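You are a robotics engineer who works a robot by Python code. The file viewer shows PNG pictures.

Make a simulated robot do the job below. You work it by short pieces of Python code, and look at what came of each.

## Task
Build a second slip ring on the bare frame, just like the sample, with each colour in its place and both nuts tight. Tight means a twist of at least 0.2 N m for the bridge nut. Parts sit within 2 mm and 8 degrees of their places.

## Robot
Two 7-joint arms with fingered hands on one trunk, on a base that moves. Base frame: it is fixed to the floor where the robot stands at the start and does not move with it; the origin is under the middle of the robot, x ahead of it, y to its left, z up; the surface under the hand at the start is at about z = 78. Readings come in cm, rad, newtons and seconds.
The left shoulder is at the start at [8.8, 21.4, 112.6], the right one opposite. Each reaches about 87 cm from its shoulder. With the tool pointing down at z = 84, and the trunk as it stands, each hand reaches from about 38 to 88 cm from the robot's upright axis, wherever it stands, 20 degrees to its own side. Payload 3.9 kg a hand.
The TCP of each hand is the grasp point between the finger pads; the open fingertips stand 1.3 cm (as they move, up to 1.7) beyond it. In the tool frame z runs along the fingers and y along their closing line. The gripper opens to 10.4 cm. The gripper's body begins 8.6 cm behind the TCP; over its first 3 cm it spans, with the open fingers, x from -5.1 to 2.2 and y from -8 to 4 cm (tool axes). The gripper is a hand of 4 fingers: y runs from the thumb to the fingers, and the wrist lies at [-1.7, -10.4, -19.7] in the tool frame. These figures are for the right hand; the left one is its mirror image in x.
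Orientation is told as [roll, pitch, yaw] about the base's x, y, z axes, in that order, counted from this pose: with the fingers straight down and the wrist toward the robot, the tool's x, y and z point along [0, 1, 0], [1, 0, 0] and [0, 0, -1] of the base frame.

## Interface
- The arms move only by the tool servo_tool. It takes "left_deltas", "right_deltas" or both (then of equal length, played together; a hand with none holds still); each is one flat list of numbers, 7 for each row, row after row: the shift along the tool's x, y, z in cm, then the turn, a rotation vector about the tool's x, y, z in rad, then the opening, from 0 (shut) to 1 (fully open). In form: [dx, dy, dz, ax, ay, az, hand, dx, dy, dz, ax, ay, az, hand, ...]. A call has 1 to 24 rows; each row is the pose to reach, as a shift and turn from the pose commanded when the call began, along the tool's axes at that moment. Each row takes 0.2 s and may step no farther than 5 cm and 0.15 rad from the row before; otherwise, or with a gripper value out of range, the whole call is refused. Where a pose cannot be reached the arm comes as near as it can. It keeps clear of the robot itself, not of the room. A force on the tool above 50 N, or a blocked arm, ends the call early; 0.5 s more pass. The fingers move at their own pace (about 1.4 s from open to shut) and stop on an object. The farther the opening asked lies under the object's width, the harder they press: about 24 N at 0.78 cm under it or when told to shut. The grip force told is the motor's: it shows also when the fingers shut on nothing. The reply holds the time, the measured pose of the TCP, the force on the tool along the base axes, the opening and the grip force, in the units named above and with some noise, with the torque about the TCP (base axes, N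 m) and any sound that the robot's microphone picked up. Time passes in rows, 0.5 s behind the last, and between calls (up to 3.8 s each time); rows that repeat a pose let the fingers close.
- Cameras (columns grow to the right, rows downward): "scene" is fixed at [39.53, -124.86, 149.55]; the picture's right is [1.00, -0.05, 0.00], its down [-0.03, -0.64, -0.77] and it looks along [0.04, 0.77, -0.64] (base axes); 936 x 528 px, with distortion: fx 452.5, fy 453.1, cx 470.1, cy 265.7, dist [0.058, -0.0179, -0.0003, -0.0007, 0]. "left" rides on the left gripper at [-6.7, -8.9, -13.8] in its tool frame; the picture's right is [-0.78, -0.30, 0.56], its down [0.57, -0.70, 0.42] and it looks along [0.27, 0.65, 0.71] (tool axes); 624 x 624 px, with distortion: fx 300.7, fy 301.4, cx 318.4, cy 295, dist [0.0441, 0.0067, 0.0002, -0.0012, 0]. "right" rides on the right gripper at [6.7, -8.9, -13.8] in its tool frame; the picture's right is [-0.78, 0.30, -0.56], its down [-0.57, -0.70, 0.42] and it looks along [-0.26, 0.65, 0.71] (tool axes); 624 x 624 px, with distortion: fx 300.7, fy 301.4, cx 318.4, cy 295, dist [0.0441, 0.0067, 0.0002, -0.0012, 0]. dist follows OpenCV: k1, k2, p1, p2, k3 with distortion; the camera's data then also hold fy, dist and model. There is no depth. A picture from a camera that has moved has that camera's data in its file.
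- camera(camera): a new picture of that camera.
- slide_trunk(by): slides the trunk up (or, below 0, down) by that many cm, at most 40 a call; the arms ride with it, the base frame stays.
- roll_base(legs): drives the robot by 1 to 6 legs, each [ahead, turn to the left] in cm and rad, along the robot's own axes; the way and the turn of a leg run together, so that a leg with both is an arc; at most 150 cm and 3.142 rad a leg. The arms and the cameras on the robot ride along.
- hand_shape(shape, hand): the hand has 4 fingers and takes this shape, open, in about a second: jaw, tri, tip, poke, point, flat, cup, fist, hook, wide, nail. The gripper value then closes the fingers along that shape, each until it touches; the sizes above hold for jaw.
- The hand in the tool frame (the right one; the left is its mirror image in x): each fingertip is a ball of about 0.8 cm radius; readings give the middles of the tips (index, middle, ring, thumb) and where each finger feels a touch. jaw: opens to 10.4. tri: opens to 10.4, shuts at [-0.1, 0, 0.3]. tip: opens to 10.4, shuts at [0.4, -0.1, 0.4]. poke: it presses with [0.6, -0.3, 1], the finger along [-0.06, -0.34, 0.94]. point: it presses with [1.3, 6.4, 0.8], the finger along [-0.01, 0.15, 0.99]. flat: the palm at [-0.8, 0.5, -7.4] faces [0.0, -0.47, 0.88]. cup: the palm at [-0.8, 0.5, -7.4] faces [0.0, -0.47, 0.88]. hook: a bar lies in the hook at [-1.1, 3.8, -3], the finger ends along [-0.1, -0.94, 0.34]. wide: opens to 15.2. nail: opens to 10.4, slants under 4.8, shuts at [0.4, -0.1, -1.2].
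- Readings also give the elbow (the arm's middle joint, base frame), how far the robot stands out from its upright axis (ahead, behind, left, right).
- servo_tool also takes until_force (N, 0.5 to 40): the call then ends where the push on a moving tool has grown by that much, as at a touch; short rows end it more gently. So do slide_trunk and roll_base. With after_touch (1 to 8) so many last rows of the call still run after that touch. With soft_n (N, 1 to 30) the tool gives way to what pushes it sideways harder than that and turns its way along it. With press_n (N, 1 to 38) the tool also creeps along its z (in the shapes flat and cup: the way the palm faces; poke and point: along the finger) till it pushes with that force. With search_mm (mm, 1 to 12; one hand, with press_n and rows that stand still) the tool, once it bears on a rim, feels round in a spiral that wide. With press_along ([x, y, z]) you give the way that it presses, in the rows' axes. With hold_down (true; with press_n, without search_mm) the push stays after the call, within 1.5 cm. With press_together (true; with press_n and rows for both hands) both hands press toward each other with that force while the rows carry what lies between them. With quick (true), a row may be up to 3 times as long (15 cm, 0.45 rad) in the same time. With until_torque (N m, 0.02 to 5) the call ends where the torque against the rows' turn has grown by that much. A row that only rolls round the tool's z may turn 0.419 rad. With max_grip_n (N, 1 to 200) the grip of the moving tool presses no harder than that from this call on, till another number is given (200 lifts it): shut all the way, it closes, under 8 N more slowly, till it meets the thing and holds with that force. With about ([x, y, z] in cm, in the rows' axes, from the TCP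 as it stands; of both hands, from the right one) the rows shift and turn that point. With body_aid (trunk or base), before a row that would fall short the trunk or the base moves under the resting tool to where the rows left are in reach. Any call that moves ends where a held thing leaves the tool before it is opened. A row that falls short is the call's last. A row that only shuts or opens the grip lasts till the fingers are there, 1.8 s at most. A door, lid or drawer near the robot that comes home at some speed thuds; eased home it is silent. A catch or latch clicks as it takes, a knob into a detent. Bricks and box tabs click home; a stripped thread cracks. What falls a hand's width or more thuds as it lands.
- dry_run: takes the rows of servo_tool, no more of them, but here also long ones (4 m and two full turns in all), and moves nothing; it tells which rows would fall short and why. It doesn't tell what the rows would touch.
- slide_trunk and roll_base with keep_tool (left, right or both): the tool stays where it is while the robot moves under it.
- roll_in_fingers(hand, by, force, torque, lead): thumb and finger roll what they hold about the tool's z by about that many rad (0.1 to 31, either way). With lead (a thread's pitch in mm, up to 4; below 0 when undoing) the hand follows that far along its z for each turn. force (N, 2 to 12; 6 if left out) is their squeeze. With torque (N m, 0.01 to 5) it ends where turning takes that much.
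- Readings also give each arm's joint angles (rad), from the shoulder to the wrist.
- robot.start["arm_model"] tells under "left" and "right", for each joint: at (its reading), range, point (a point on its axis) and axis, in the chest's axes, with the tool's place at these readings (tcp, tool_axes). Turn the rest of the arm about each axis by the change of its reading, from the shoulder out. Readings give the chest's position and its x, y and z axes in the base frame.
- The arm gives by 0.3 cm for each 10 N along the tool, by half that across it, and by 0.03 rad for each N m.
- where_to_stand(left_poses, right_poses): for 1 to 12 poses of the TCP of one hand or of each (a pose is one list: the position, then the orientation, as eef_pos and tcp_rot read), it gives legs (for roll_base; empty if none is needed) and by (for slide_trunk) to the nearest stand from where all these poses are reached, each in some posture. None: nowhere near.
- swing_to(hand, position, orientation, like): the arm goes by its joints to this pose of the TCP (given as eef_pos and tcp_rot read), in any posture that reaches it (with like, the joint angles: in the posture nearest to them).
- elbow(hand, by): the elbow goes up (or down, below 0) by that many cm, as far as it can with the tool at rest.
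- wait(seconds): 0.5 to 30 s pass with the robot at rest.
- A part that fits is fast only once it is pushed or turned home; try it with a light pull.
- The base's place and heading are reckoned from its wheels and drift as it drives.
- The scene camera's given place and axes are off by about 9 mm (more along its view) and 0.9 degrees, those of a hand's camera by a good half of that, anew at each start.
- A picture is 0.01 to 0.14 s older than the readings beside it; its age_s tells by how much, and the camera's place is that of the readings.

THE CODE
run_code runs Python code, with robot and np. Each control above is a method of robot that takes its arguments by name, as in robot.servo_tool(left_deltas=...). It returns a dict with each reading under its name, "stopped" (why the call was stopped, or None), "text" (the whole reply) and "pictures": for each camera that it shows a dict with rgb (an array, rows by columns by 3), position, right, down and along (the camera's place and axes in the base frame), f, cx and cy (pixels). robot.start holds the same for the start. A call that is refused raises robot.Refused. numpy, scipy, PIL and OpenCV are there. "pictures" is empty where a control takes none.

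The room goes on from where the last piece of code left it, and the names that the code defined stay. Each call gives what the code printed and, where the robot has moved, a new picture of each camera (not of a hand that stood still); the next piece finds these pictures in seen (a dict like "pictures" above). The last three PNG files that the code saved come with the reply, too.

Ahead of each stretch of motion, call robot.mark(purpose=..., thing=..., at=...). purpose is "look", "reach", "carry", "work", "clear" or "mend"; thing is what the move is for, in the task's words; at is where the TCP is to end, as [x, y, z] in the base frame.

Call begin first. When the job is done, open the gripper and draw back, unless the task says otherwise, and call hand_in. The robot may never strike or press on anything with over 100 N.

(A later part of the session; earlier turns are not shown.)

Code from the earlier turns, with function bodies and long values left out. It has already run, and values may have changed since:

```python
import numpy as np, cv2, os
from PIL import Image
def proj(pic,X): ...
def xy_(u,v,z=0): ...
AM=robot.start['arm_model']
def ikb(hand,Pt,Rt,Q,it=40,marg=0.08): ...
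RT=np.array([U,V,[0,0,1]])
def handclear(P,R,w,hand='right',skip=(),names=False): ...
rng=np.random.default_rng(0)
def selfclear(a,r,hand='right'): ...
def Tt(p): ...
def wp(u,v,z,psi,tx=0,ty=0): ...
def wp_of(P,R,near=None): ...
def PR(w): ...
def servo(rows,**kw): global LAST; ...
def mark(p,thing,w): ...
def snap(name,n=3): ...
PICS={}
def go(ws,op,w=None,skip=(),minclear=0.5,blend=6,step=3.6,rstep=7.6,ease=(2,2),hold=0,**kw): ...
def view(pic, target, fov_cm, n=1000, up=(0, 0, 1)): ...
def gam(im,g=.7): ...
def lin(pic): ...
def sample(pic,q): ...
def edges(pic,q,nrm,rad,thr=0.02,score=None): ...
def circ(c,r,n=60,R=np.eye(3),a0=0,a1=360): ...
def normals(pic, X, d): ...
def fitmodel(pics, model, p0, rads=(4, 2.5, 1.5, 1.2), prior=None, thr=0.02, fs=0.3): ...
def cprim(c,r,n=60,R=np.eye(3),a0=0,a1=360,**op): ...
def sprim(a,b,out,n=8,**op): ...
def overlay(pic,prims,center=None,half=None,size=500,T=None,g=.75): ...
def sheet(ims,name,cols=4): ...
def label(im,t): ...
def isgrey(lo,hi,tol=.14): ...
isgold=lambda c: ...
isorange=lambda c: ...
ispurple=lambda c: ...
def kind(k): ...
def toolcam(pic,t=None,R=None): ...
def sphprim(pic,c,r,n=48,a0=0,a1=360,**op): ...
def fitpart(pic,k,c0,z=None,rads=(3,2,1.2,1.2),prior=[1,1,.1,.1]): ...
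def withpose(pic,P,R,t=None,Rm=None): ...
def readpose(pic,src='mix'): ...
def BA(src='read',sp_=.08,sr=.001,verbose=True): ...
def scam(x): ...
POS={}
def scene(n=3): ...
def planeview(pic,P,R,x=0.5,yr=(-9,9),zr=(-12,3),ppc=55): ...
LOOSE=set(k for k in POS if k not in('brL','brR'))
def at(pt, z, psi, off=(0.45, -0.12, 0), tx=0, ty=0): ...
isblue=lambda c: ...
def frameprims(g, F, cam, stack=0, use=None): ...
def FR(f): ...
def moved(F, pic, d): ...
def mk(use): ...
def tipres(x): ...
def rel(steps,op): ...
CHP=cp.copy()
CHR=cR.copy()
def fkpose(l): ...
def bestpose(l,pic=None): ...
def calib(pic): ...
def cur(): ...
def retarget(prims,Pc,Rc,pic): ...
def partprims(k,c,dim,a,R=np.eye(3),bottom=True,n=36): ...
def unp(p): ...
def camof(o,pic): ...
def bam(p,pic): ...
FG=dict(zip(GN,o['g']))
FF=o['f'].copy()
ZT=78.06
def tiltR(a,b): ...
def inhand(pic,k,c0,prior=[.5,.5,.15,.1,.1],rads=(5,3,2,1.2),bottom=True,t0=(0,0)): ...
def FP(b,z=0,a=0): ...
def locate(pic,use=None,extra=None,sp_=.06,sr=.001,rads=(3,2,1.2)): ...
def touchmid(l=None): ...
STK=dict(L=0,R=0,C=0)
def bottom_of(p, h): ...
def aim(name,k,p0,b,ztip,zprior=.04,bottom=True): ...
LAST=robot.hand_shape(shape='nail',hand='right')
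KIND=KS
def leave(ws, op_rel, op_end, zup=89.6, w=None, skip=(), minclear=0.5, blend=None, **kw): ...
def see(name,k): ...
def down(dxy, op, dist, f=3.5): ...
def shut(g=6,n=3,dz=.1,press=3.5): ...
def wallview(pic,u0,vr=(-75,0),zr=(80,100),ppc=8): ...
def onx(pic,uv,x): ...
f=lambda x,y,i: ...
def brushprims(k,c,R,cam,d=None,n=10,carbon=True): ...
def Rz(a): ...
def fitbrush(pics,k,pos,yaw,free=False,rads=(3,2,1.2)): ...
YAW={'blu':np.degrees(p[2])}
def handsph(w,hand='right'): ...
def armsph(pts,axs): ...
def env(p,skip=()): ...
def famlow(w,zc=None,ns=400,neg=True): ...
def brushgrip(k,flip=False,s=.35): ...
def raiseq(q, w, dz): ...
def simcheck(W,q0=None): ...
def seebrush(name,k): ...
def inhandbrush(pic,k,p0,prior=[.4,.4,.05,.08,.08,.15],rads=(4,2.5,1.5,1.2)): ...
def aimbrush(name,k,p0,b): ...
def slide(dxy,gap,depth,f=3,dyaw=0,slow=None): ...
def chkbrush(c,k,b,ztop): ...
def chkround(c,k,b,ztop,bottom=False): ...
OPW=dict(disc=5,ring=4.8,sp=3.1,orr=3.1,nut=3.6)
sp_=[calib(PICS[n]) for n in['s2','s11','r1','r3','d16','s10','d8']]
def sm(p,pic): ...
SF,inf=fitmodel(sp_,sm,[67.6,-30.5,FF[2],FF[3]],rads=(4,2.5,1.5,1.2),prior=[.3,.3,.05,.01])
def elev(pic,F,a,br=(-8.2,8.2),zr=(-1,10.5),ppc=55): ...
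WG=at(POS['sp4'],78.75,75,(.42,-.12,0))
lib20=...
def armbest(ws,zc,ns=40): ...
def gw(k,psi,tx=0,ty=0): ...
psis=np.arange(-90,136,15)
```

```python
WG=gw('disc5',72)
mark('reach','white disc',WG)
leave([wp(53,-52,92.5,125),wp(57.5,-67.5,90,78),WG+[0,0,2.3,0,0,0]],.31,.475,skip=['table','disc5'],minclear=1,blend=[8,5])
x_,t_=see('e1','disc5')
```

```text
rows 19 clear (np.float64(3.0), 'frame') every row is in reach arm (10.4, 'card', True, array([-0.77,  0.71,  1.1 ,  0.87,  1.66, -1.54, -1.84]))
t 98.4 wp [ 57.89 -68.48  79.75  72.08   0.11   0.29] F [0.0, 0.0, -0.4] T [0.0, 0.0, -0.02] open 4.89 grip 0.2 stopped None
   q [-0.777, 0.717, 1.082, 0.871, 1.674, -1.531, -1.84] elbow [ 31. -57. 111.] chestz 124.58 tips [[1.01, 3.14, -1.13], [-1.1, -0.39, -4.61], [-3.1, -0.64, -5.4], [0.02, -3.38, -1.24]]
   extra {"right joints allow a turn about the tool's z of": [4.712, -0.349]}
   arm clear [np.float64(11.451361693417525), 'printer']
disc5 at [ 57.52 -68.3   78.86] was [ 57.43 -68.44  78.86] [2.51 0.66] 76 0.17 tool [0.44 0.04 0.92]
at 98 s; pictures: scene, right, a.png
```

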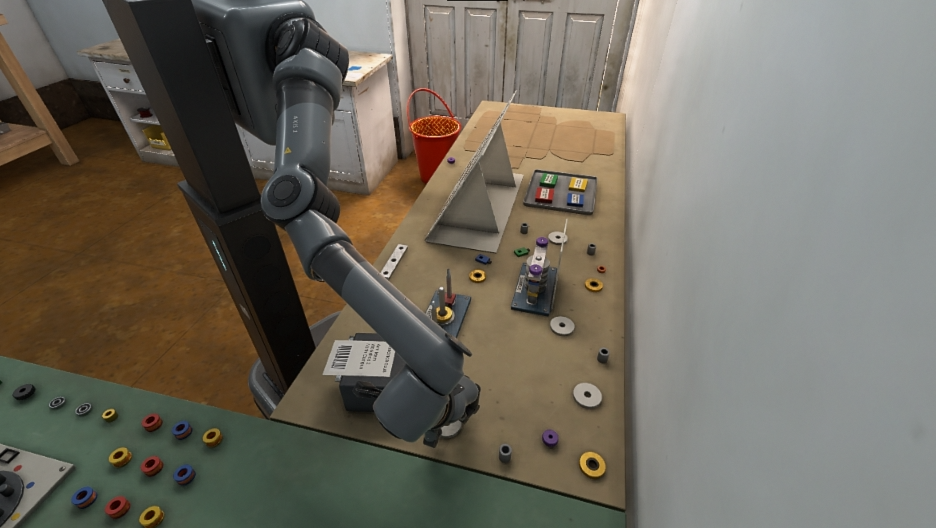

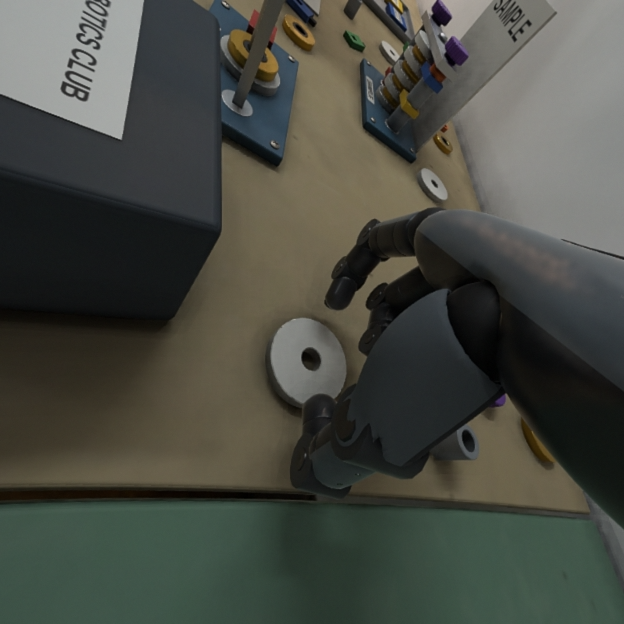

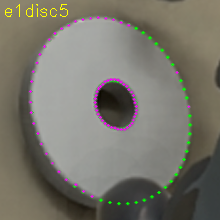

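```python
down([-.04,-.03],.475,2.08)
shut(4,n=3,dz=.15,press=4);snap('e2')
p,inf,im=inhand(PICS['e2'],'disc',[.5,.05,-1.15],prior=[.5,.5,.2,.1,.1]);print(p[:3].round(2),np.degrees(p[3:]).round(1),inf['n'],inf['rms']);Image.fromarray(im).save('a.png')
```

```text
t 100.5 wp [ 58.02 -68.5   77.81  72.08   0.11   0.29] F [0.3, 0.5, 1.2] T [0.03, -0.01, 0.0] open 4.89 grip 0.1 stopped stopped in row 7 (right hand): the force on the tool changed by as much as was asked; the commanded pose now lies on the row's line, as far along as the tool got
   q [-0.716, 0.757, 1.061, 0.737, 1.651, -1.522, -1.913] elbow [ 34. -56. 111.] chestz 124.58 tips [[1.01, 3.14, -1.13], [-1.1, -0.39, -4.61], [-3.1, -0.64, -5.4], [0.02, -3.38, -1.24]]
   extra {'right_touch': [[1.48, 2.75, -0.29], None, None, None], "right joints allow a turn about the tool's z of": [4.538, -0.175], 'stopped in row 7 (right hand)': "the force on the tool changed by as much as was asked; the commanded pose now lies on the row's line, as far along as the tool got"}
t 101.6 wp [ 57.9  -68.6   77.63  72.08   0.11   0.29] F [0.2, 0.3, 1.9] T [0.07, 0.01, 0.0] open 4.53 grip 3.9 stopped None
   q [-0.712, 0.761, 1.059, 0.728, 1.651, -1.522, -1.918] elbow [ 34. -56. 111.] chestz 124.6 tips [[1.04, 2.96, -1.19], [-1.17, -0.31, -5.05], [-3.0, -0.73, -5.92], [-0.02, -3.12, -1.24]]
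   extra {'left_mean force': [0.28, 0.14, 0.11], 'right_mean force': [0.0, -0.09, 2.79], 'right_touch': [[1.04, 2.46, -1.02], None, None, [0.21, -2.53, -1.21]], "right joints allow a turn about the tool's z of": [4.538, -0.175]}
[ 0.49  0.14 -1.11] [-0.3  0.9] 75 0.16676546261797218
at 102 s; pictures: scene, right, a.png
```

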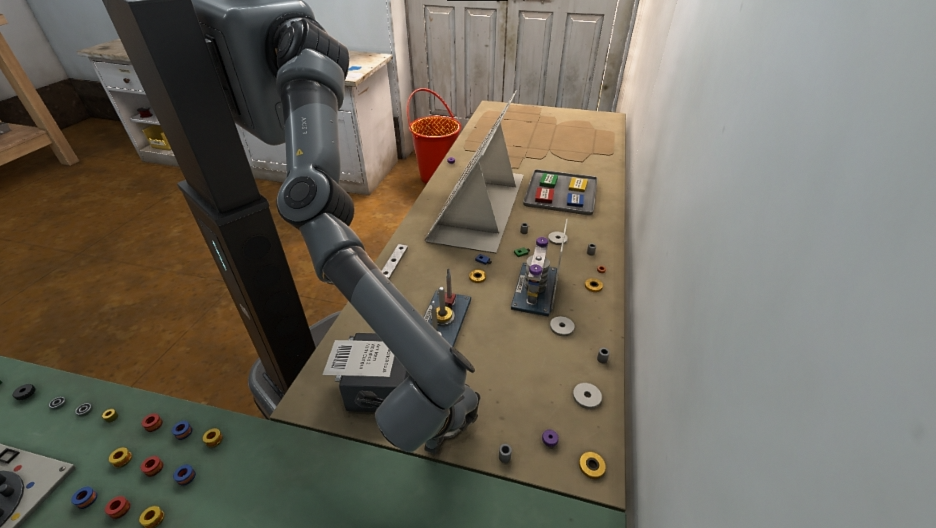

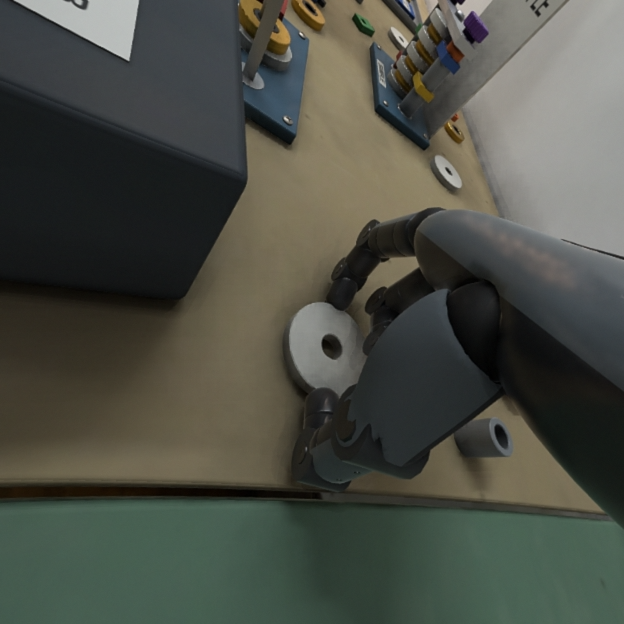

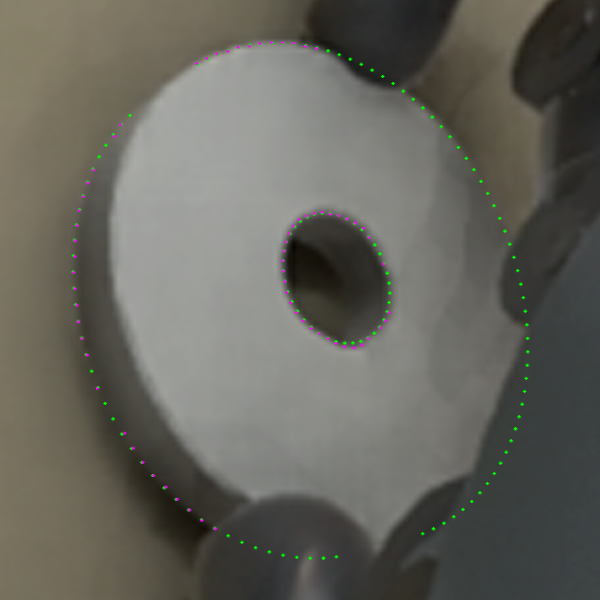

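```python
KIND['disc'].update(col=isgrey(.25,1.1))
def carry(k,ws,lift=6,w=None,minclear=1,blend=None,**kw):
    LOOSE.discard(k);P0,R0=cur();w0=wp_of(P0,R0,ws[0][3]);up=w0+[0,0,lift,0,0,0]
    bl=[lift*.55]+(list(blend) if blend is not None else [7]*(len(ws)-2)+[3]*(len(ws)>1))
    hc0=handclear(P0,R0,LAST['right_opening'],skip=['table'])
    r=go([up]+list(ws),0,w=w,blend=bl,ease=(3,2),skip=['table'],minclear=min(minclear,hc0-.05),**kw)
    assert not r['stopped'];return r
HP=p.copy();wh=at(FP(0),88.9,52,bottom_of(HP,.8))
mark('carry','white disc',wh-[0,0,5,0,0,0])
carry('disc5',[wp(57.5,-56,90.5,60),wp(53.5,-46.5,89.9,52),wh],lift=7)
sh,HP,c=aim('e3','disc',HP,0,FG['hz'],zprior=.1)
```

```text
rows 12 clear (np.float64(1.5), 'frame') every row is in reach arm (10.7, 'printer', True, array([-1.05, -0.02,  0.96,  2.34,  1.33, -1.23, -0.83]))
t 104.5 wp [ 50.11 -45.49  88.48  52.08  -0.23  -0.23] F [-0.3, 0.1, -0.7] T [0.0, 0.02, -0.02] open 4.46 grip 4.0 stopped None
   q [-1.068, -0.01, 0.946, 2.347, 1.332, -1.21, -0.827] elbow [ 10. -52. 109.] chestz 124.57 tips [[1.04, 2.96, -1.19], [-1.14, -0.36, -5.3], [-3.0, -0.58, -5.99], [-0.02, -3.12, -1.24]]
   extra {'right_touch': [[0.87, 2.44, -1.09], None, None, [0.21, -2.39, -0.98]], "right joints allow a turn about the tool's z of": [0.175, -3.142]}
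   arm clear [np.float64(15.461462515310743), 'frame']
locate e3 [-0.09 -0.06 -0.  ] [ 0.0004  0.0004 -0.0002] 180 0.25
part [ 0.51  0.09 -1.07] [1.2 2.5] 111 0.25 under [ 0.55  0.08 -0.27] tip [0.36 0.15 0.74] shift [-0.19  0.08  1.01] touch [[0.87, 2.44, -1.09], None, None, [0.21, -2.39, -0.98]]
at 104 s; pictures: scene, right, a.png
```

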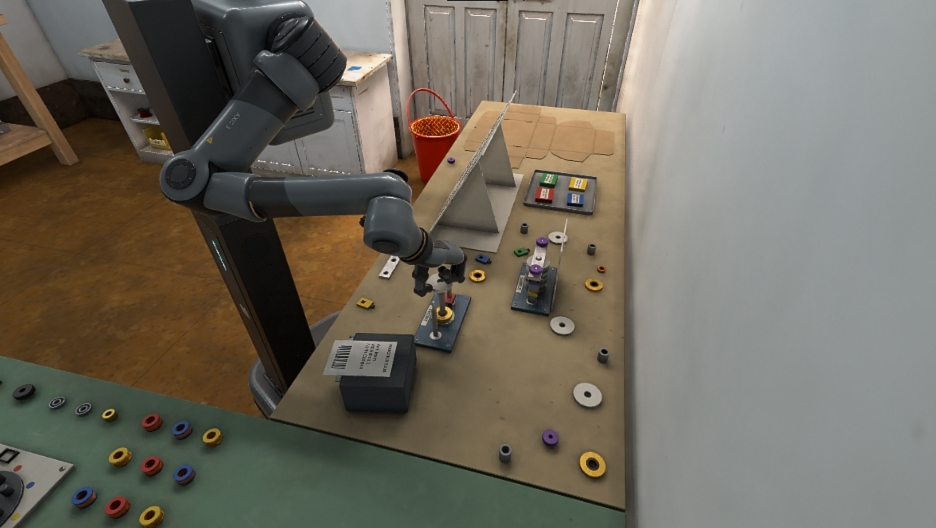

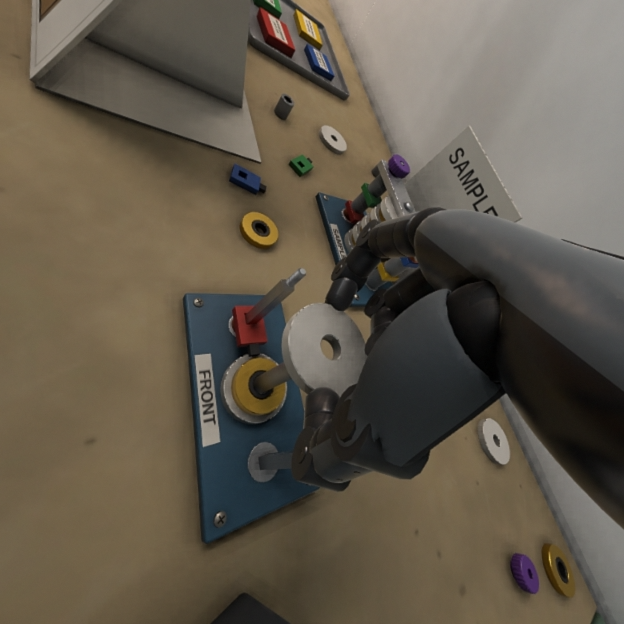

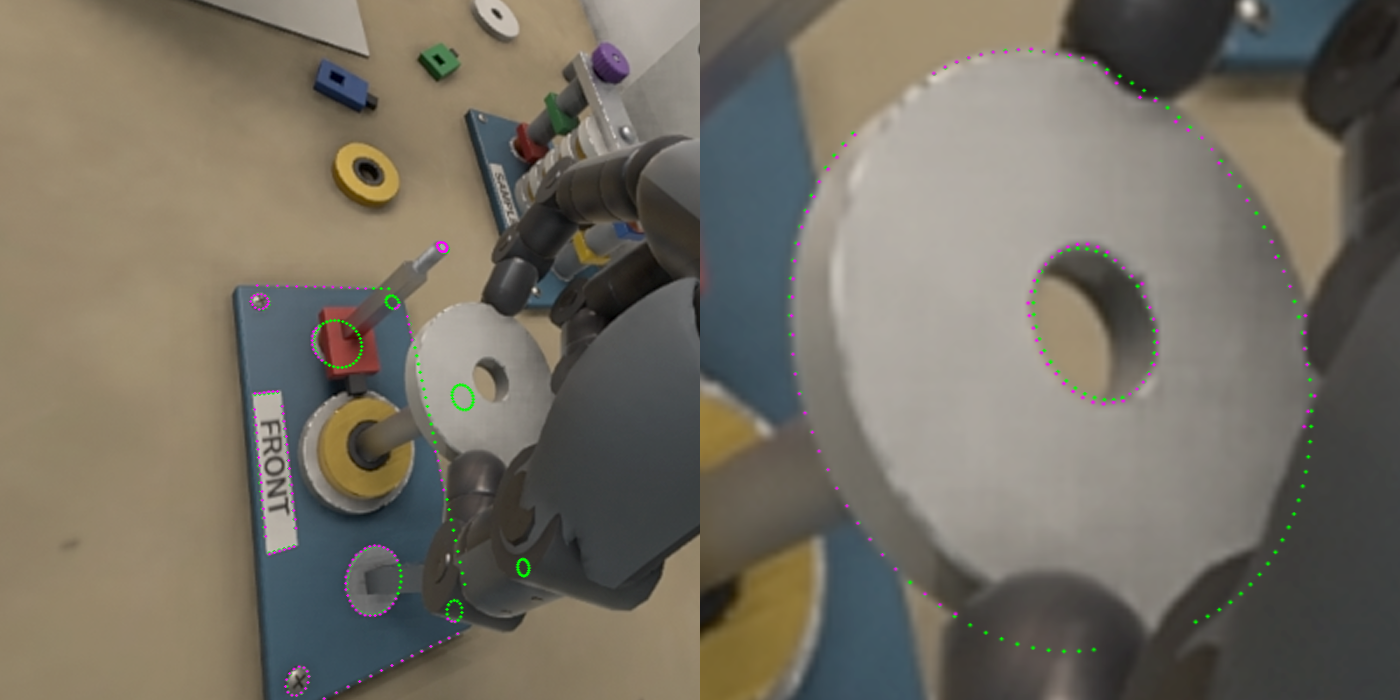

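```python
z0=cur()[0][2]
r=slide([-.18,.07],1.01,6.0);snap('e4');assert z0-cur()[0][2]>3
STK['C']=2.4
WG=gw('sp4',12)
mark('reach','grey spacer',WG)
leave([wp(59,-55,91.5,38),wp(67,-70,88,15),WG+[0,0,3.2,0,0,0]],.5,.31,skip=['table','sp4'],minclear=1,blend=[8,5])
x_,t_=see('g1','sp4')
```

```text
t 108.1 wp [ 50.41 -45.72  82.54  52.08  -0.11  -0.11] F [1.2, 1.6, -0.5] T [0.04, 0.01, 0.02] open 4.4 grip 4.0 stopped stopped in row 14 (right hand): the force on the tool changed by as much as was asked; the commanded pose now lies on the row's line, as far along as the tool got
   q [-1.005, -0.021, 0.855, 2.213, 1.257, -1.136, -0.92] elbow [ 10. -51. 107.] chestz 124.59 tips [[1.04, 2.96, -1.19], [-1.06, -0.32, -5.39], [-3.02, -0.67, -6.09], [0.0, -3.06, -1.29]]
   extra {'right_touch': [[0.89, 2.37, -1.01], None, None, [0.63, -2.5, -0.49]], "right joints allow a turn about the tool's z of": [0.175, -3.316], 'stopped in row 14 (right hand)': "the force on the tool changed by as much as was asked; the commanded pose now lies on the row's line, as far along as the tool got"}
rows 16 clear (np.float64(2.6), 'frame') every row is in reach arm (10.0, 'frame', True, array([-0.67,  0.61,  1.23,  1.08,  1.25, -1.03, -0.78]))
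t 112.4 wp [ 68.14 -72.25  81.88  12.09  -0.23   0.  ] F [0.3, 0.7, 0.0] T [-0.01, 0.01, -0.01] open 3.27 grip 0.1 stopped None
   q [-0.682, 0.609, 1.218, 1.086, 1.272, -1.018, -0.773] elbow [ 31. -55. 108.] chestz 124.47 tips [[0.92, 2.3, -1.18], [-1.11, -0.47, -4.56], [-3.07, -0.71, -5.34], [0.07, -2.54, -1.24]]
   extra {"right joints allow a turn about the tool's z of": [2.443, -0.349]}
   arm clear [np.float64(12.810358730692645), 'printer']
sp4 at [ 68.27 -71.51  80.46] was [ 67.98 -71.62  80.46] [0.99 0.61] 84 0.13 tool [0.59 0.24 1.47]
at 112 s; pictures: scene, right, a.png
```

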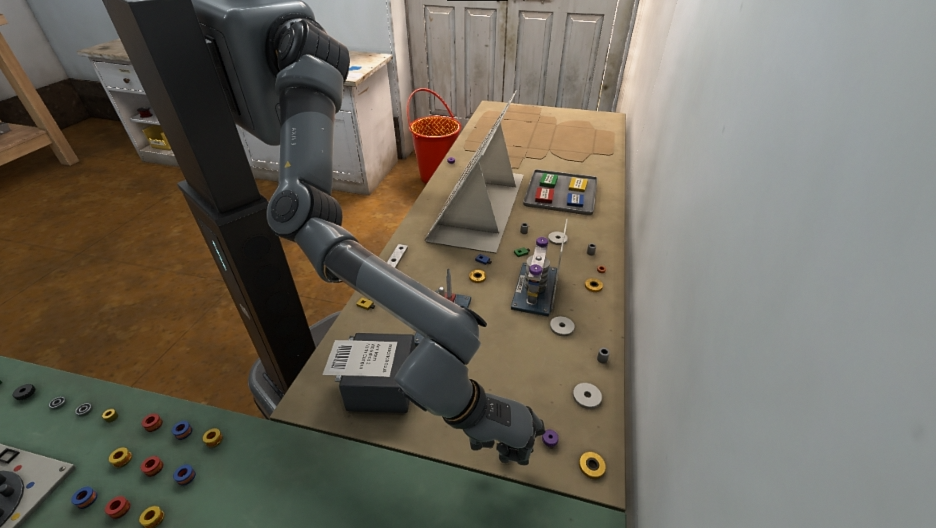

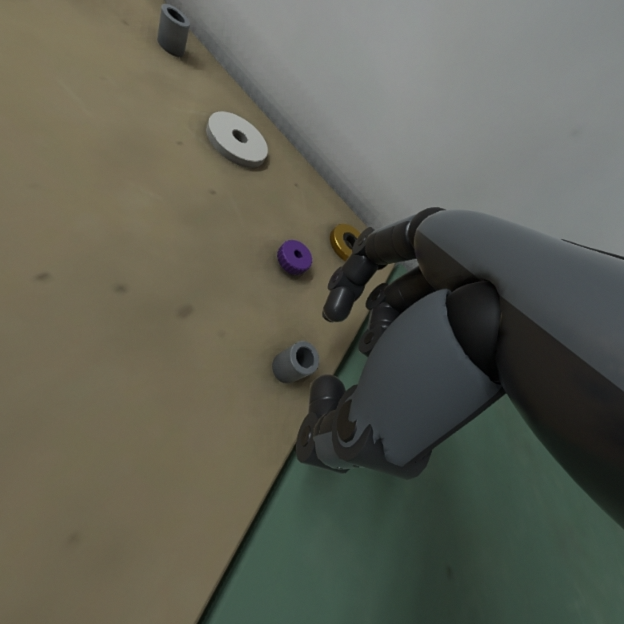

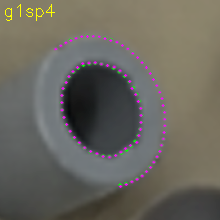

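```python
c=calib(PICS['g1'])
for k in['nut1','disc4','sp3']:
    X_,r_,inf,im=fitpart(c,k,xy_(*POS[k]));print(k,Tt(X_).round(2),POS[k].round(2),r_.round(2),inf['n'])
d=np.array([.2,.2,3.15])
servo(rel([d*[.6,.6,.25],d*[1,1,.6],d*[1,1,.88],d],.31))
r=servo(rel([[0,0,0]]*3,0),max_grip_n=5);snap('g2')
p,inf,im=inhand(PICS['g2'],'sp',[.42,0,-1.75],prior=[.5,.5,.05,.1,.1]);print(p[:3].round(2),np.degrees(p[3:]).round(1),inf['n'],inf['rms']);Image.fromarray(im).save('a.png')
```

```text
nut1 [ 74.97 -66.93  79.46] [ 74.94 -67.13  79.46] [1.27 0.3 ] 44
disc4 [ 80.62 -56.8   78.86] [ 80.64 -56.91  78.86] [2.49 0.64] 104
sp3 [ 83.06 -47.48  80.46] [ 83.15 -47.5   80.46] [0.96 0.58] 55
t 113.4 wp [ 68.32 -71.91  78.83  12.09  -0.17  -0.11] F [0.0, -0.3, 0.1] T [-0.01, -0.02, -0.01] open 3.27 grip 0.0 stopped None
   q [-0.63, 0.632, 1.196, 0.972, 1.281, -0.97, -0.85] elbow [ 32. -54. 108.] chestz 124.47 tips [[0.92, 2.3, -1.18], [-1.11, -0.47, -4.56], [-3.07, -0.71, -5.34], [0.07, -2.54, -1.24]]
   extra {"right joints allow a turn about the tool's z of": [2.443, -0.175]}
t 115.1 wp [ 68.3  -71.91  78.87  12.09  -0.17  -0.11] F [0.6, 0.8, -0.4] T [-0.01, 0.02, 0.0] open 1.39 grip 4.8 stopped None
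   q [-0.63, 0.63, 1.196, 0.974, 1.281, -0.97, -0.848] elbow [ 32. -54. 108.] chestz 124.47 tips [[0.78, 1.23, -1.22], [-1.13, -0.28, -5.19], [-3.02, -0.65, -6.05], [-0.02, -1.76, -1.29]]
   extra {'left_mean force': [0.04, 0.05, 0.03], 'right_mean force': [0.1, 0.02, 0.06], 'right_touch': [[0.72, 0.67, -1.15], None, None, [0.08, -1.04, -1.37]], "right joints allow a turn about the tool's z of": [2.443, -0.175]}
[ 0.42 -0.26 -1.69] [-2.8 -2.4] 120 0.21968326108703662
at 115 s; pictures: scene, right, a.png
```

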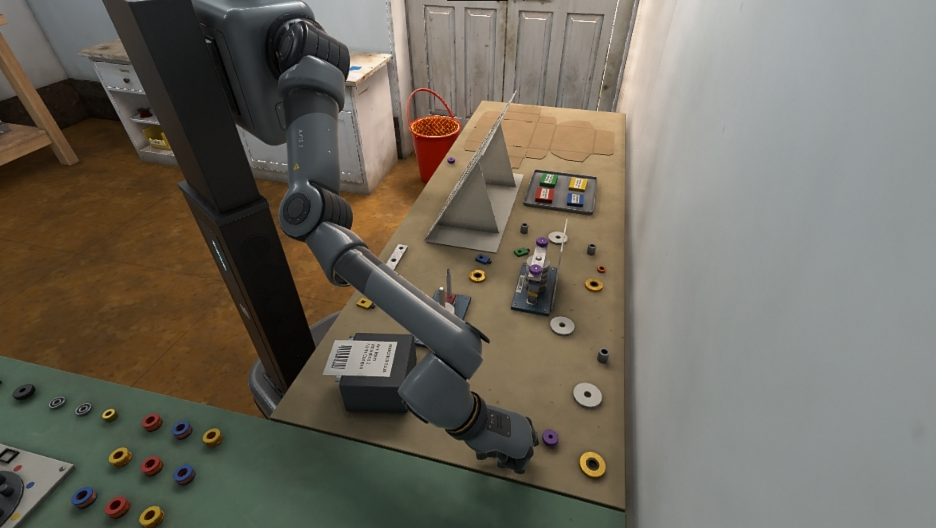

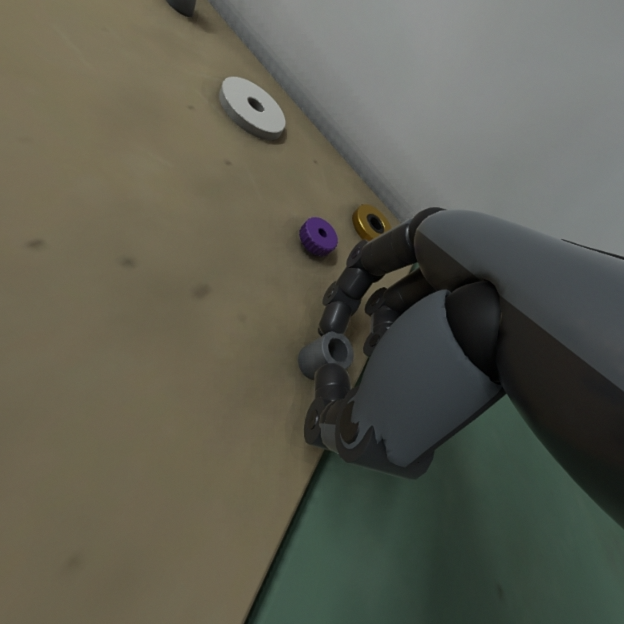

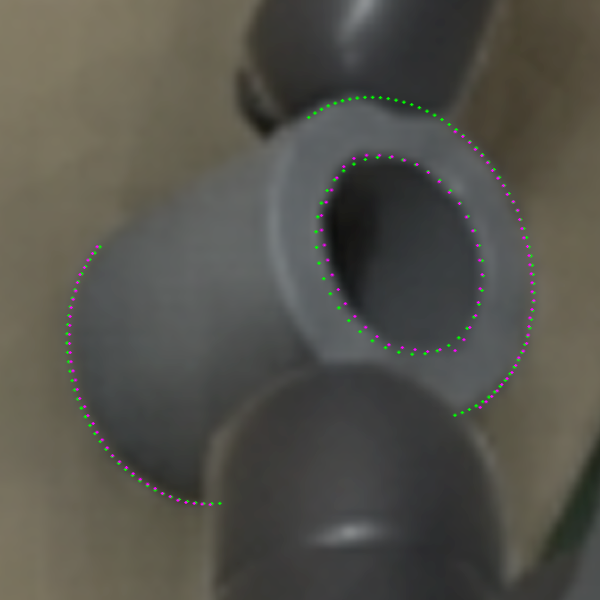

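```python
HP=p.copy();wh=at(FP(-5),89.5,32,bottom_of(HP,2.48))
mark('carry','grey spacer',wh-[0,0,5,0,0,0])
carry('sp4',[wp(60,-60,91.3,24),wp(53,-52,91,31),wh],lift=7)
sh,HP,c=aim('g3','sp',HP,-5,FG['tz'],zprior=.04)
```

```text
rows 13 clear (np.float64(2.3), 'frame') every row is in reach arm (11.0, 'printer', True, array([-0.93, -0.18,  1.15,  2.38,  1.18, -1.29, -0.62]))
t 118.2 wp [ 50.23 -50.43  90.35  31.91  -0.17   0.29] F [0.1, -0.1, -0.5] T [-0.04, 0.0, -0.01] open 1.37 grip 5.1 stopped None
   q [-1.103, -0.096, 1.016, 2.372, 1.239, -1.127, -0.564] elbow [  8. -51. 110.] chestz 124.51 tips [[0.78, 1.23, -1.22], [-1.1, -0.27, -5.41], [-3.0, -0.51, -6.21], [0.05, -1.75, -1.39]]
   extra {'right_touch': [[0.69, 0.75, -1.15], None, None, [0.24, -1.01, -1.37]], "right joints allow a turn about the tool's z of": [0.0, -3.142]}
   arm clear [np.float64(18.419008016697262), 'printer']
locate g3 [-0.09  0.    0.03] [0.0004 0.0002 0.0002] 235 0.24
part [ 0.42 -0.2  -1.66] [-0.9 -2.8] 122 0.23 under [ 0.3  -0.16  0.82] tip [ 0.27 -0.25  1.76] shift [-0.03 -0.09  0.94] touch [[0.69, 0.75, -1.15], None, None, [0.24, -1.01, -1.37]]
at 118 s; pictures: scene, right, a.png
```

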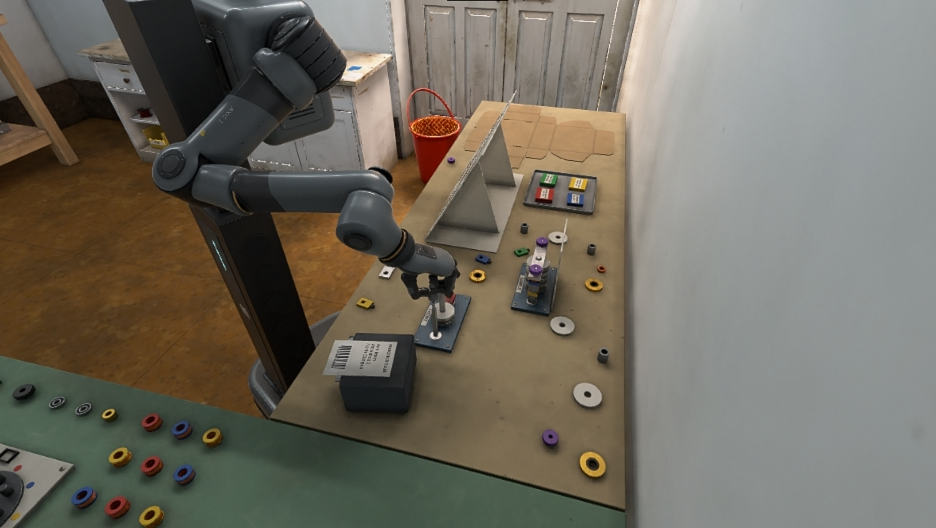

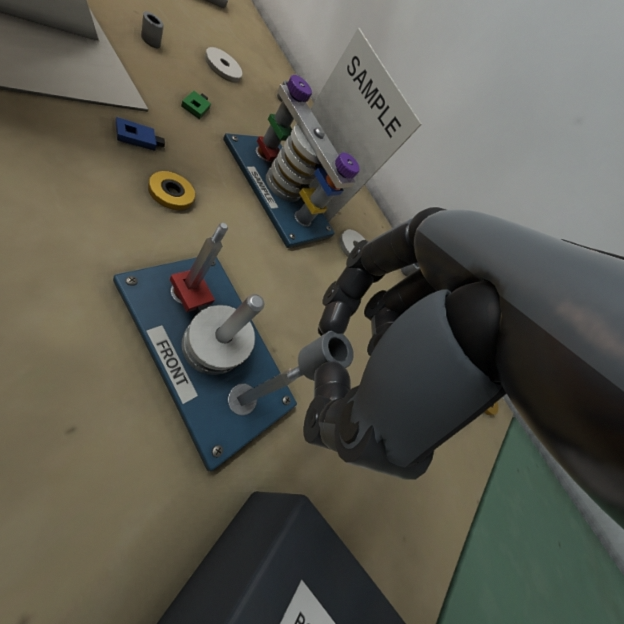

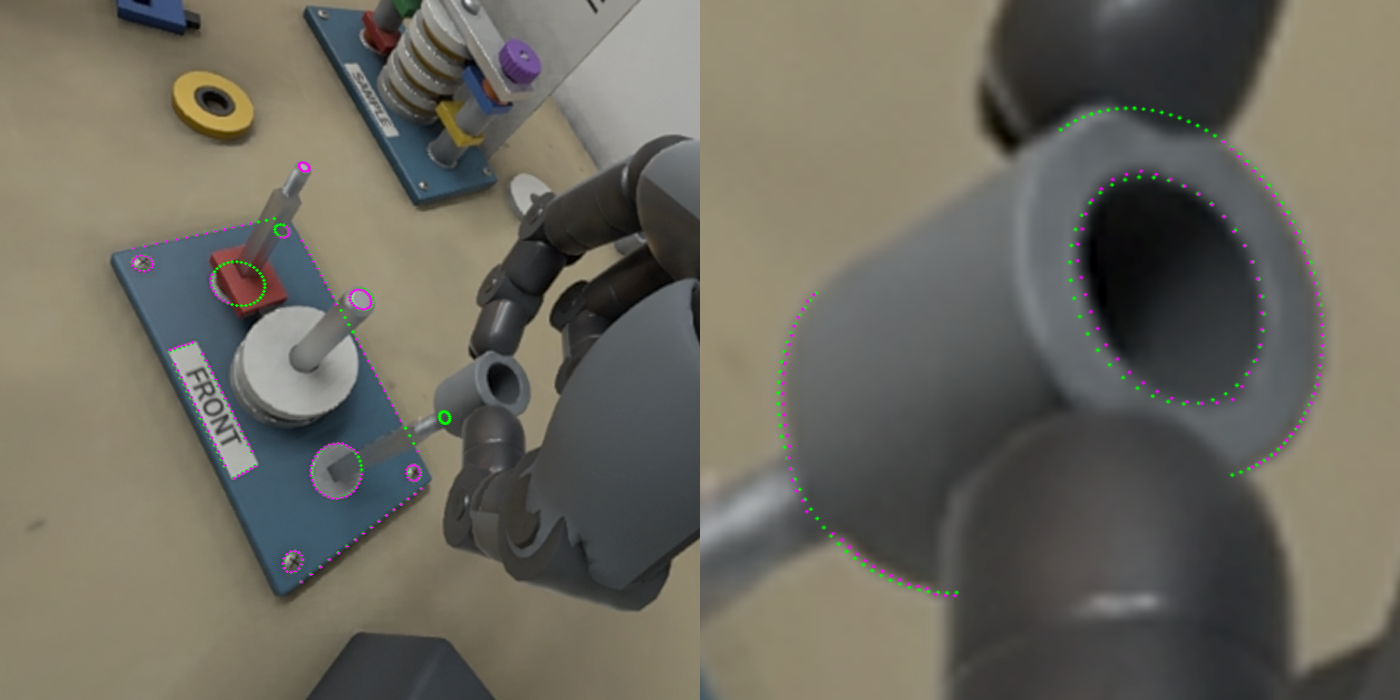

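```python
z0=cur()[0][2];print(handclear(*PR(wp_of(*cur())-[0,0,6.2,0,0,0]),3.2,skip=['table','frame'],names=True))
r=slide([-.08,-.07],.94,6.2);snap('g4');assert z0-cur()[0][2]>4
STK['R']=2.5
WG=gw('ring1',22)
mark('reach','brass ring',WG)
leave([wp(56,-44,91.2,32),wp(55.5,-31.5,89,24),WG+[0,0,2.4,0,0,0]],.31,.46,skip=['table','ring1'],minclear=1,blend=[5,5])
x_,t_=see('h1','ring1')
```

```text
(np.float64(2.8), 'printer')
t 121.5 wp [ 50.15 -50.54  84.09  31.91  -0.11   0.4 ] F [0.1, -0.7, 0.2] T [-0.01, 0.01, 0.01] open 1.37 grip 5.3 stopped None
   q [-1.155, -0.035, 0.826, 2.243, 1.204, -0.923, -0.611] elbow [  8. -52. 111.] chestz 124.52 tips [[0.78, 1.23, -1.22], [-1.1, -0.27, -5.41], [-3.0, -0.51, -6.21], [0.13, -1.74, -1.39]]
   extra {'right_touch': [[0.66, 0.72, -1.12], None, None, [0.2, -1.13, -1.37]], "right joints allow a turn about the tool's z of": [0.175, -3.316]}
rows 13 clear (np.float64(2.6), 'frame') every row is in reach arm (7.7, 'sign', True, array([-0.92,  0.11,  0.24,  2.28,  0.13, -0.84,  0.39]))
t 125.4 wp [ 53.97 -30.05  79.8   22.12   0.46  -0.23] F [0.5, -0.4, 0.3] T [-0.03, 0.0, -0.01] open 4.78 grip 0.1 stopped None
   q [-0.883, 0.059, 0.258, 2.272, 0.136, -0.866, 0.321] elbow [ 14. -50. 104.] chestz 124.57 tips [[1.03, 3.08, -1.11], [-1.15, -0.31, -4.55], [-3.09, -0.72, -5.45], [-0.05, -3.32, -1.3]]
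   extra {"right joints allow a turn about the tool's z of": [0.175, -4.363]}
   arm clear [np.float64(7.219053879573339), 'sign']
ring1 at [ 53.87 -29.73  78.86] was [ 53.84 -29.7   78.86] [1.99 1.  ] 80 0.16 tool [0.38 0.01 0.92]
at 125 s; pictures: scene, right, a.png
```

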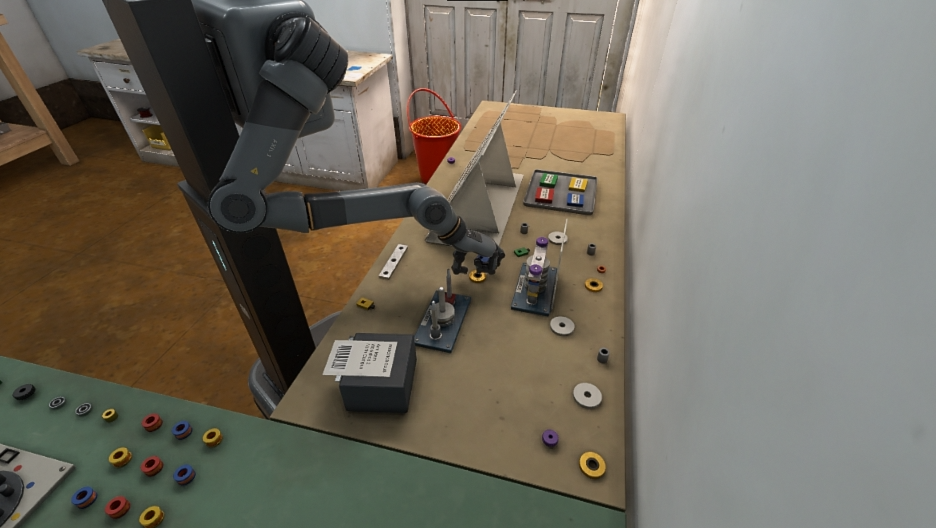

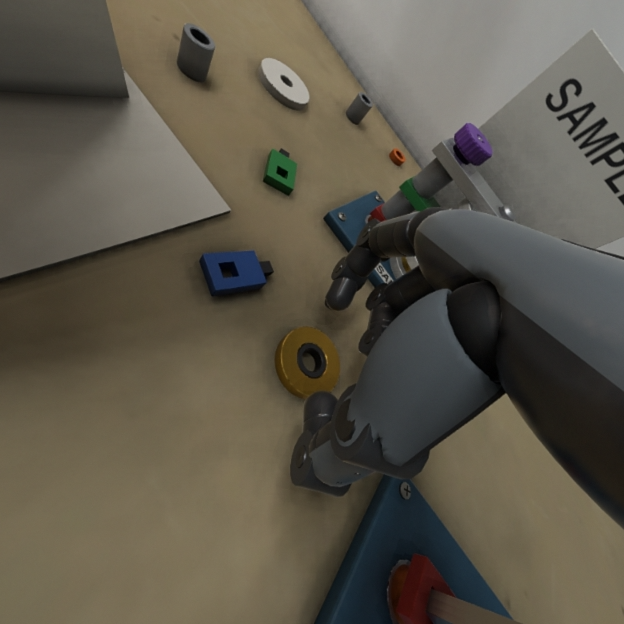

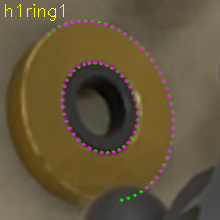

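```python
down([-.11,0],.46,2.1)
shut(5,n=3,dz=.12,press=4);snap('h2')
p,inf,im=inhand(PICS['h2'],'ring',[.5,0,-1.25],prior=[.5,.5,.1,.1,.1]);print(p[:3].round(2),np.degrees(p[3:]).round(1),inf['n'],inf['rms'])
assert p[2]<-1.05
HP=p.copy();HP[2]=-1.2;HP[3:]=0;wh=at(FP(0),88.9,48,bottom_of(HP,.8))
mark('carry','brass ring',wh-[0,0,5,0,0,0])
carry('ring1',[wp(56,-35,90.3,35),wp(54.5,-44.5,89.8,46),wh],lift=7)
sh,HP,c=aim('h3','ring',HP,0,FG['hz'],zprior=.06)
```

```text
t 127.7 wp [ 54.15 -30.15  77.65  22.06   0.34  -0.23] F [-0.4, -0.5, 1.1] T [0.04, -0.07, -0.01] open 4.75 grip 0.1 stopped stopped in row 7 (right hand): the force on the tool changed by as much as was asked; the commanded pose now lies on the row's line, as far along as the tool got
   q [-0.929, 0.218, 0.175, 2.192, 0.079, -0.757, 0.529] elbow [ 16. -53. 106.] chestz 124.53 tips [[0.98, 2.98, -1.16], [-1.15, -0.31, -4.55], [-3.09, -0.72, -5.45], [-0.05, -3.32, -1.3]]
   extra {'right_touch': [[1.43, 2.56, -0.41], None, None, None], "right joints allow a turn about the tool's z of": [0.349, -0.698], 'stopped in row 7 (right hand)': "the force on the tool changed by as much as was asked; the commanded pose now lies on the row's line, as far along as the tool got"}
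t 128.8 wp [ 54.08 -30.15  77.58  22.12   0.46  -0.29] F [0.2, -0.4, 2.4] T [0.05, -0.05, -0.01] open 3.73 grip 5.0 stopped None
   q [-0.929, 0.216, 0.173, 2.19, 0.077, -0.756, 0.529] elbow [ 16. -53. 106.] chestz 124.53 tips [[0.86, 2.48, -1.17], [-1.14, -0.31, -4.84], [-2.99, -0.66, -5.75], [0.12, -2.76, -1.33]]
   extra {'left_mean force': [0.17, -0.01, -0.17], 'right_mean force': [0.79, 0.24, 2.15], 'right_touch': [[1.0, 1.95, -0.96], None, None, [0.09, -2.07, -1.18]], "right joints allow a turn about the tool's z of": [0.349, -0.873]}
[ 0.56 -0.12 -1.35] [0. 0.] 105 0.1895319295661165
rows 11 clear (np.float64(1.9), 'frame') every row is in reach arm (6.5, 'frame', True, array([-1.12,  0.01,  0.9 ,  2.37,  1.31, -1.12, -0.73]))
t 131.4 wp [ 50.39 -45.58  88.31  47.96  -0.46   0.11] F [0.6, -0.3, -0.2] T [-0.04, -0.04, -0.02] open 3.46 grip 4.6 stopped None
   q [-1.161, 0.04, 0.871, 2.354, 1.333, -1.073, -0.737] elbow [  9. -54. 112.] chestz 124.61 tips [[0.89, 2.28, -1.22], [-1.16, -0.2, -5.64], [-3.0, -0.49, -6.26], [-0.02, -2.7, -1.27]]
   extra {'right_touch': [[0.81, 1.74, -0.98], None, None, [-0.22, -2.14, -0.51]], "right joints allow a turn about the tool's z of": [0.349, -3.142]}
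   arm clear [np.float64(15.375857834399568), 'frame']
locate h3 [-0.1  -0.02  0.03] [ 0.0004  0.0003 -0.0001] 185 0.24
part [ 0.5  -0.26 -1.17] [-4.5  2.8] 69 0.27 under [ 0.53 -0.19 -0.37] tip [ 0.58 -0.03  0.69] shift [0.05 0.16 1.07] touch [[0.81, 1.74, -0.98], None, None, [-0.22, -2.14, -0.51]]
at 131 s; pictures: scene, right, a.png
```

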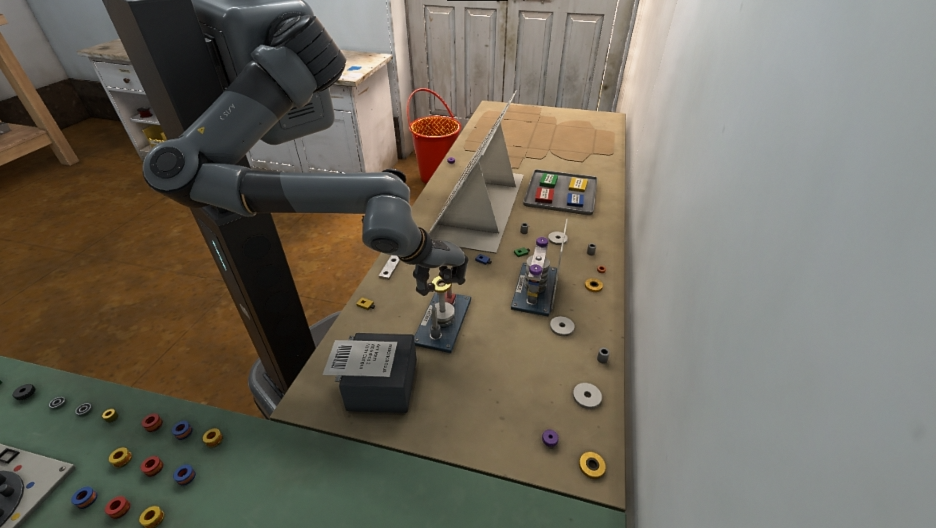

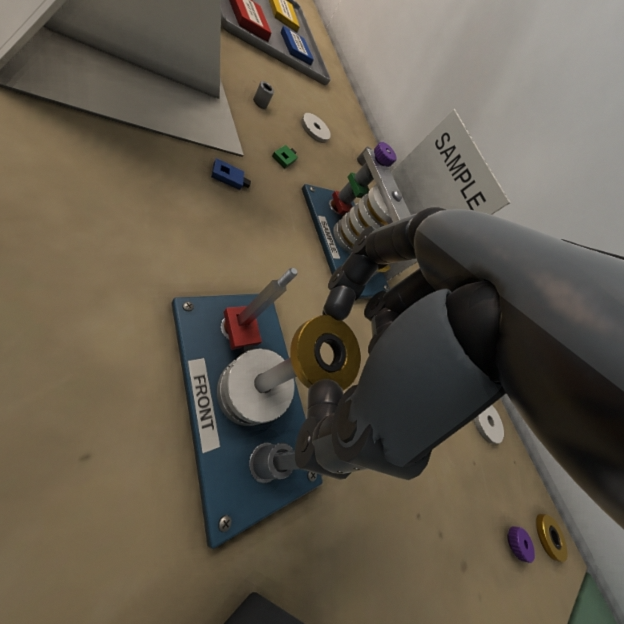

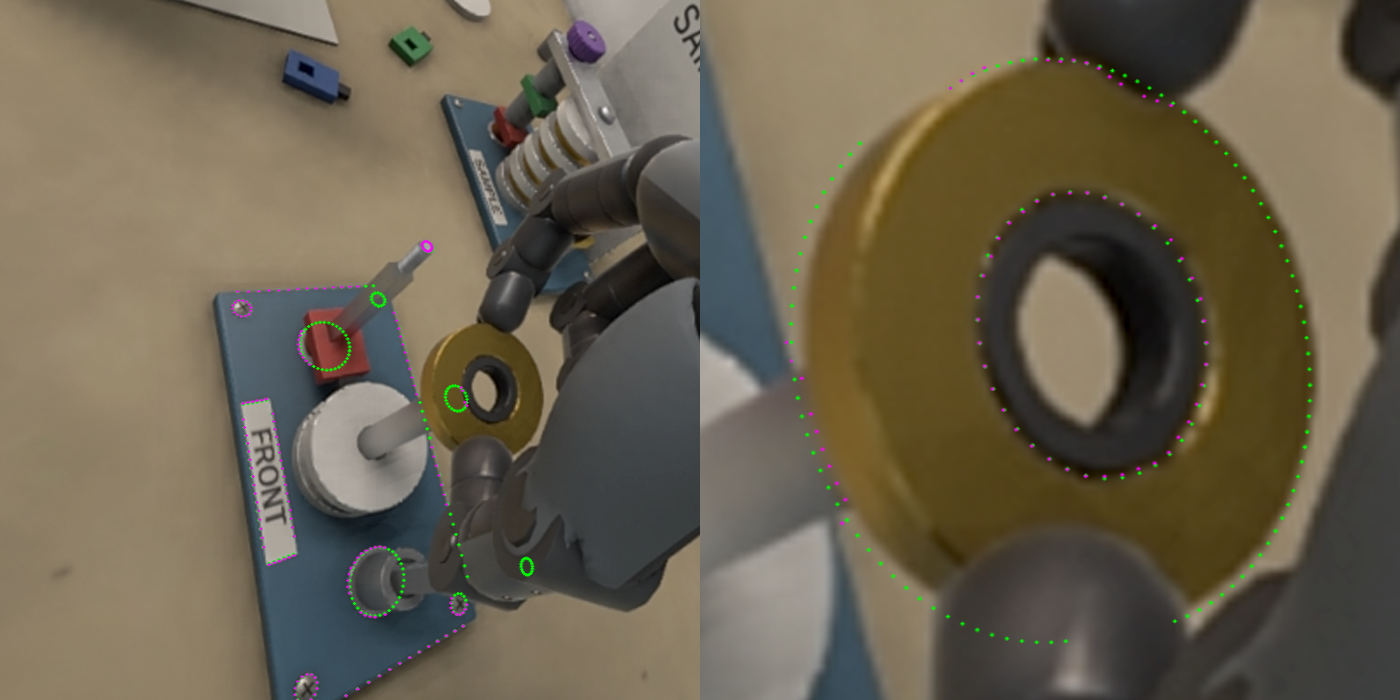

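```python
KIND['ring'].update(so=np.array([-.3,-.2,1.6]))
ims=[]
for n,z in[('h2',-1.3),('r4',-1.2),('h3',-1.0)]:
    p,inf,im=inhand(PICS[n],'ring',[.45,-.1,z],prior=[.5,.5,.5,.2,.2]);print(n,p[:3].round(2),np.degrees(p[3:]).round(1),inf['n'],inf['rms'],bottom_of(p,.8).round(2));ims.append(im)
sheet(ims,'a.png',3)
```

```text
h2 [ 0.39  0.11 -1.01] [-1.  -0.2] 122 0.23665696639017952 [ 0.39  0.12 -0.21]
r4 [ 0.46  0.02 -1.06] [-1.6 -0. ] 127 0.20003711761625317 [ 0.45  0.04 -0.26]
h3 [ 0.29 -0.01 -0.81] [-8.5  0.7] 125 0.18057390336619566 [ 0.3   0.11 -0.02]
at 131 s; pictures: a.png
```

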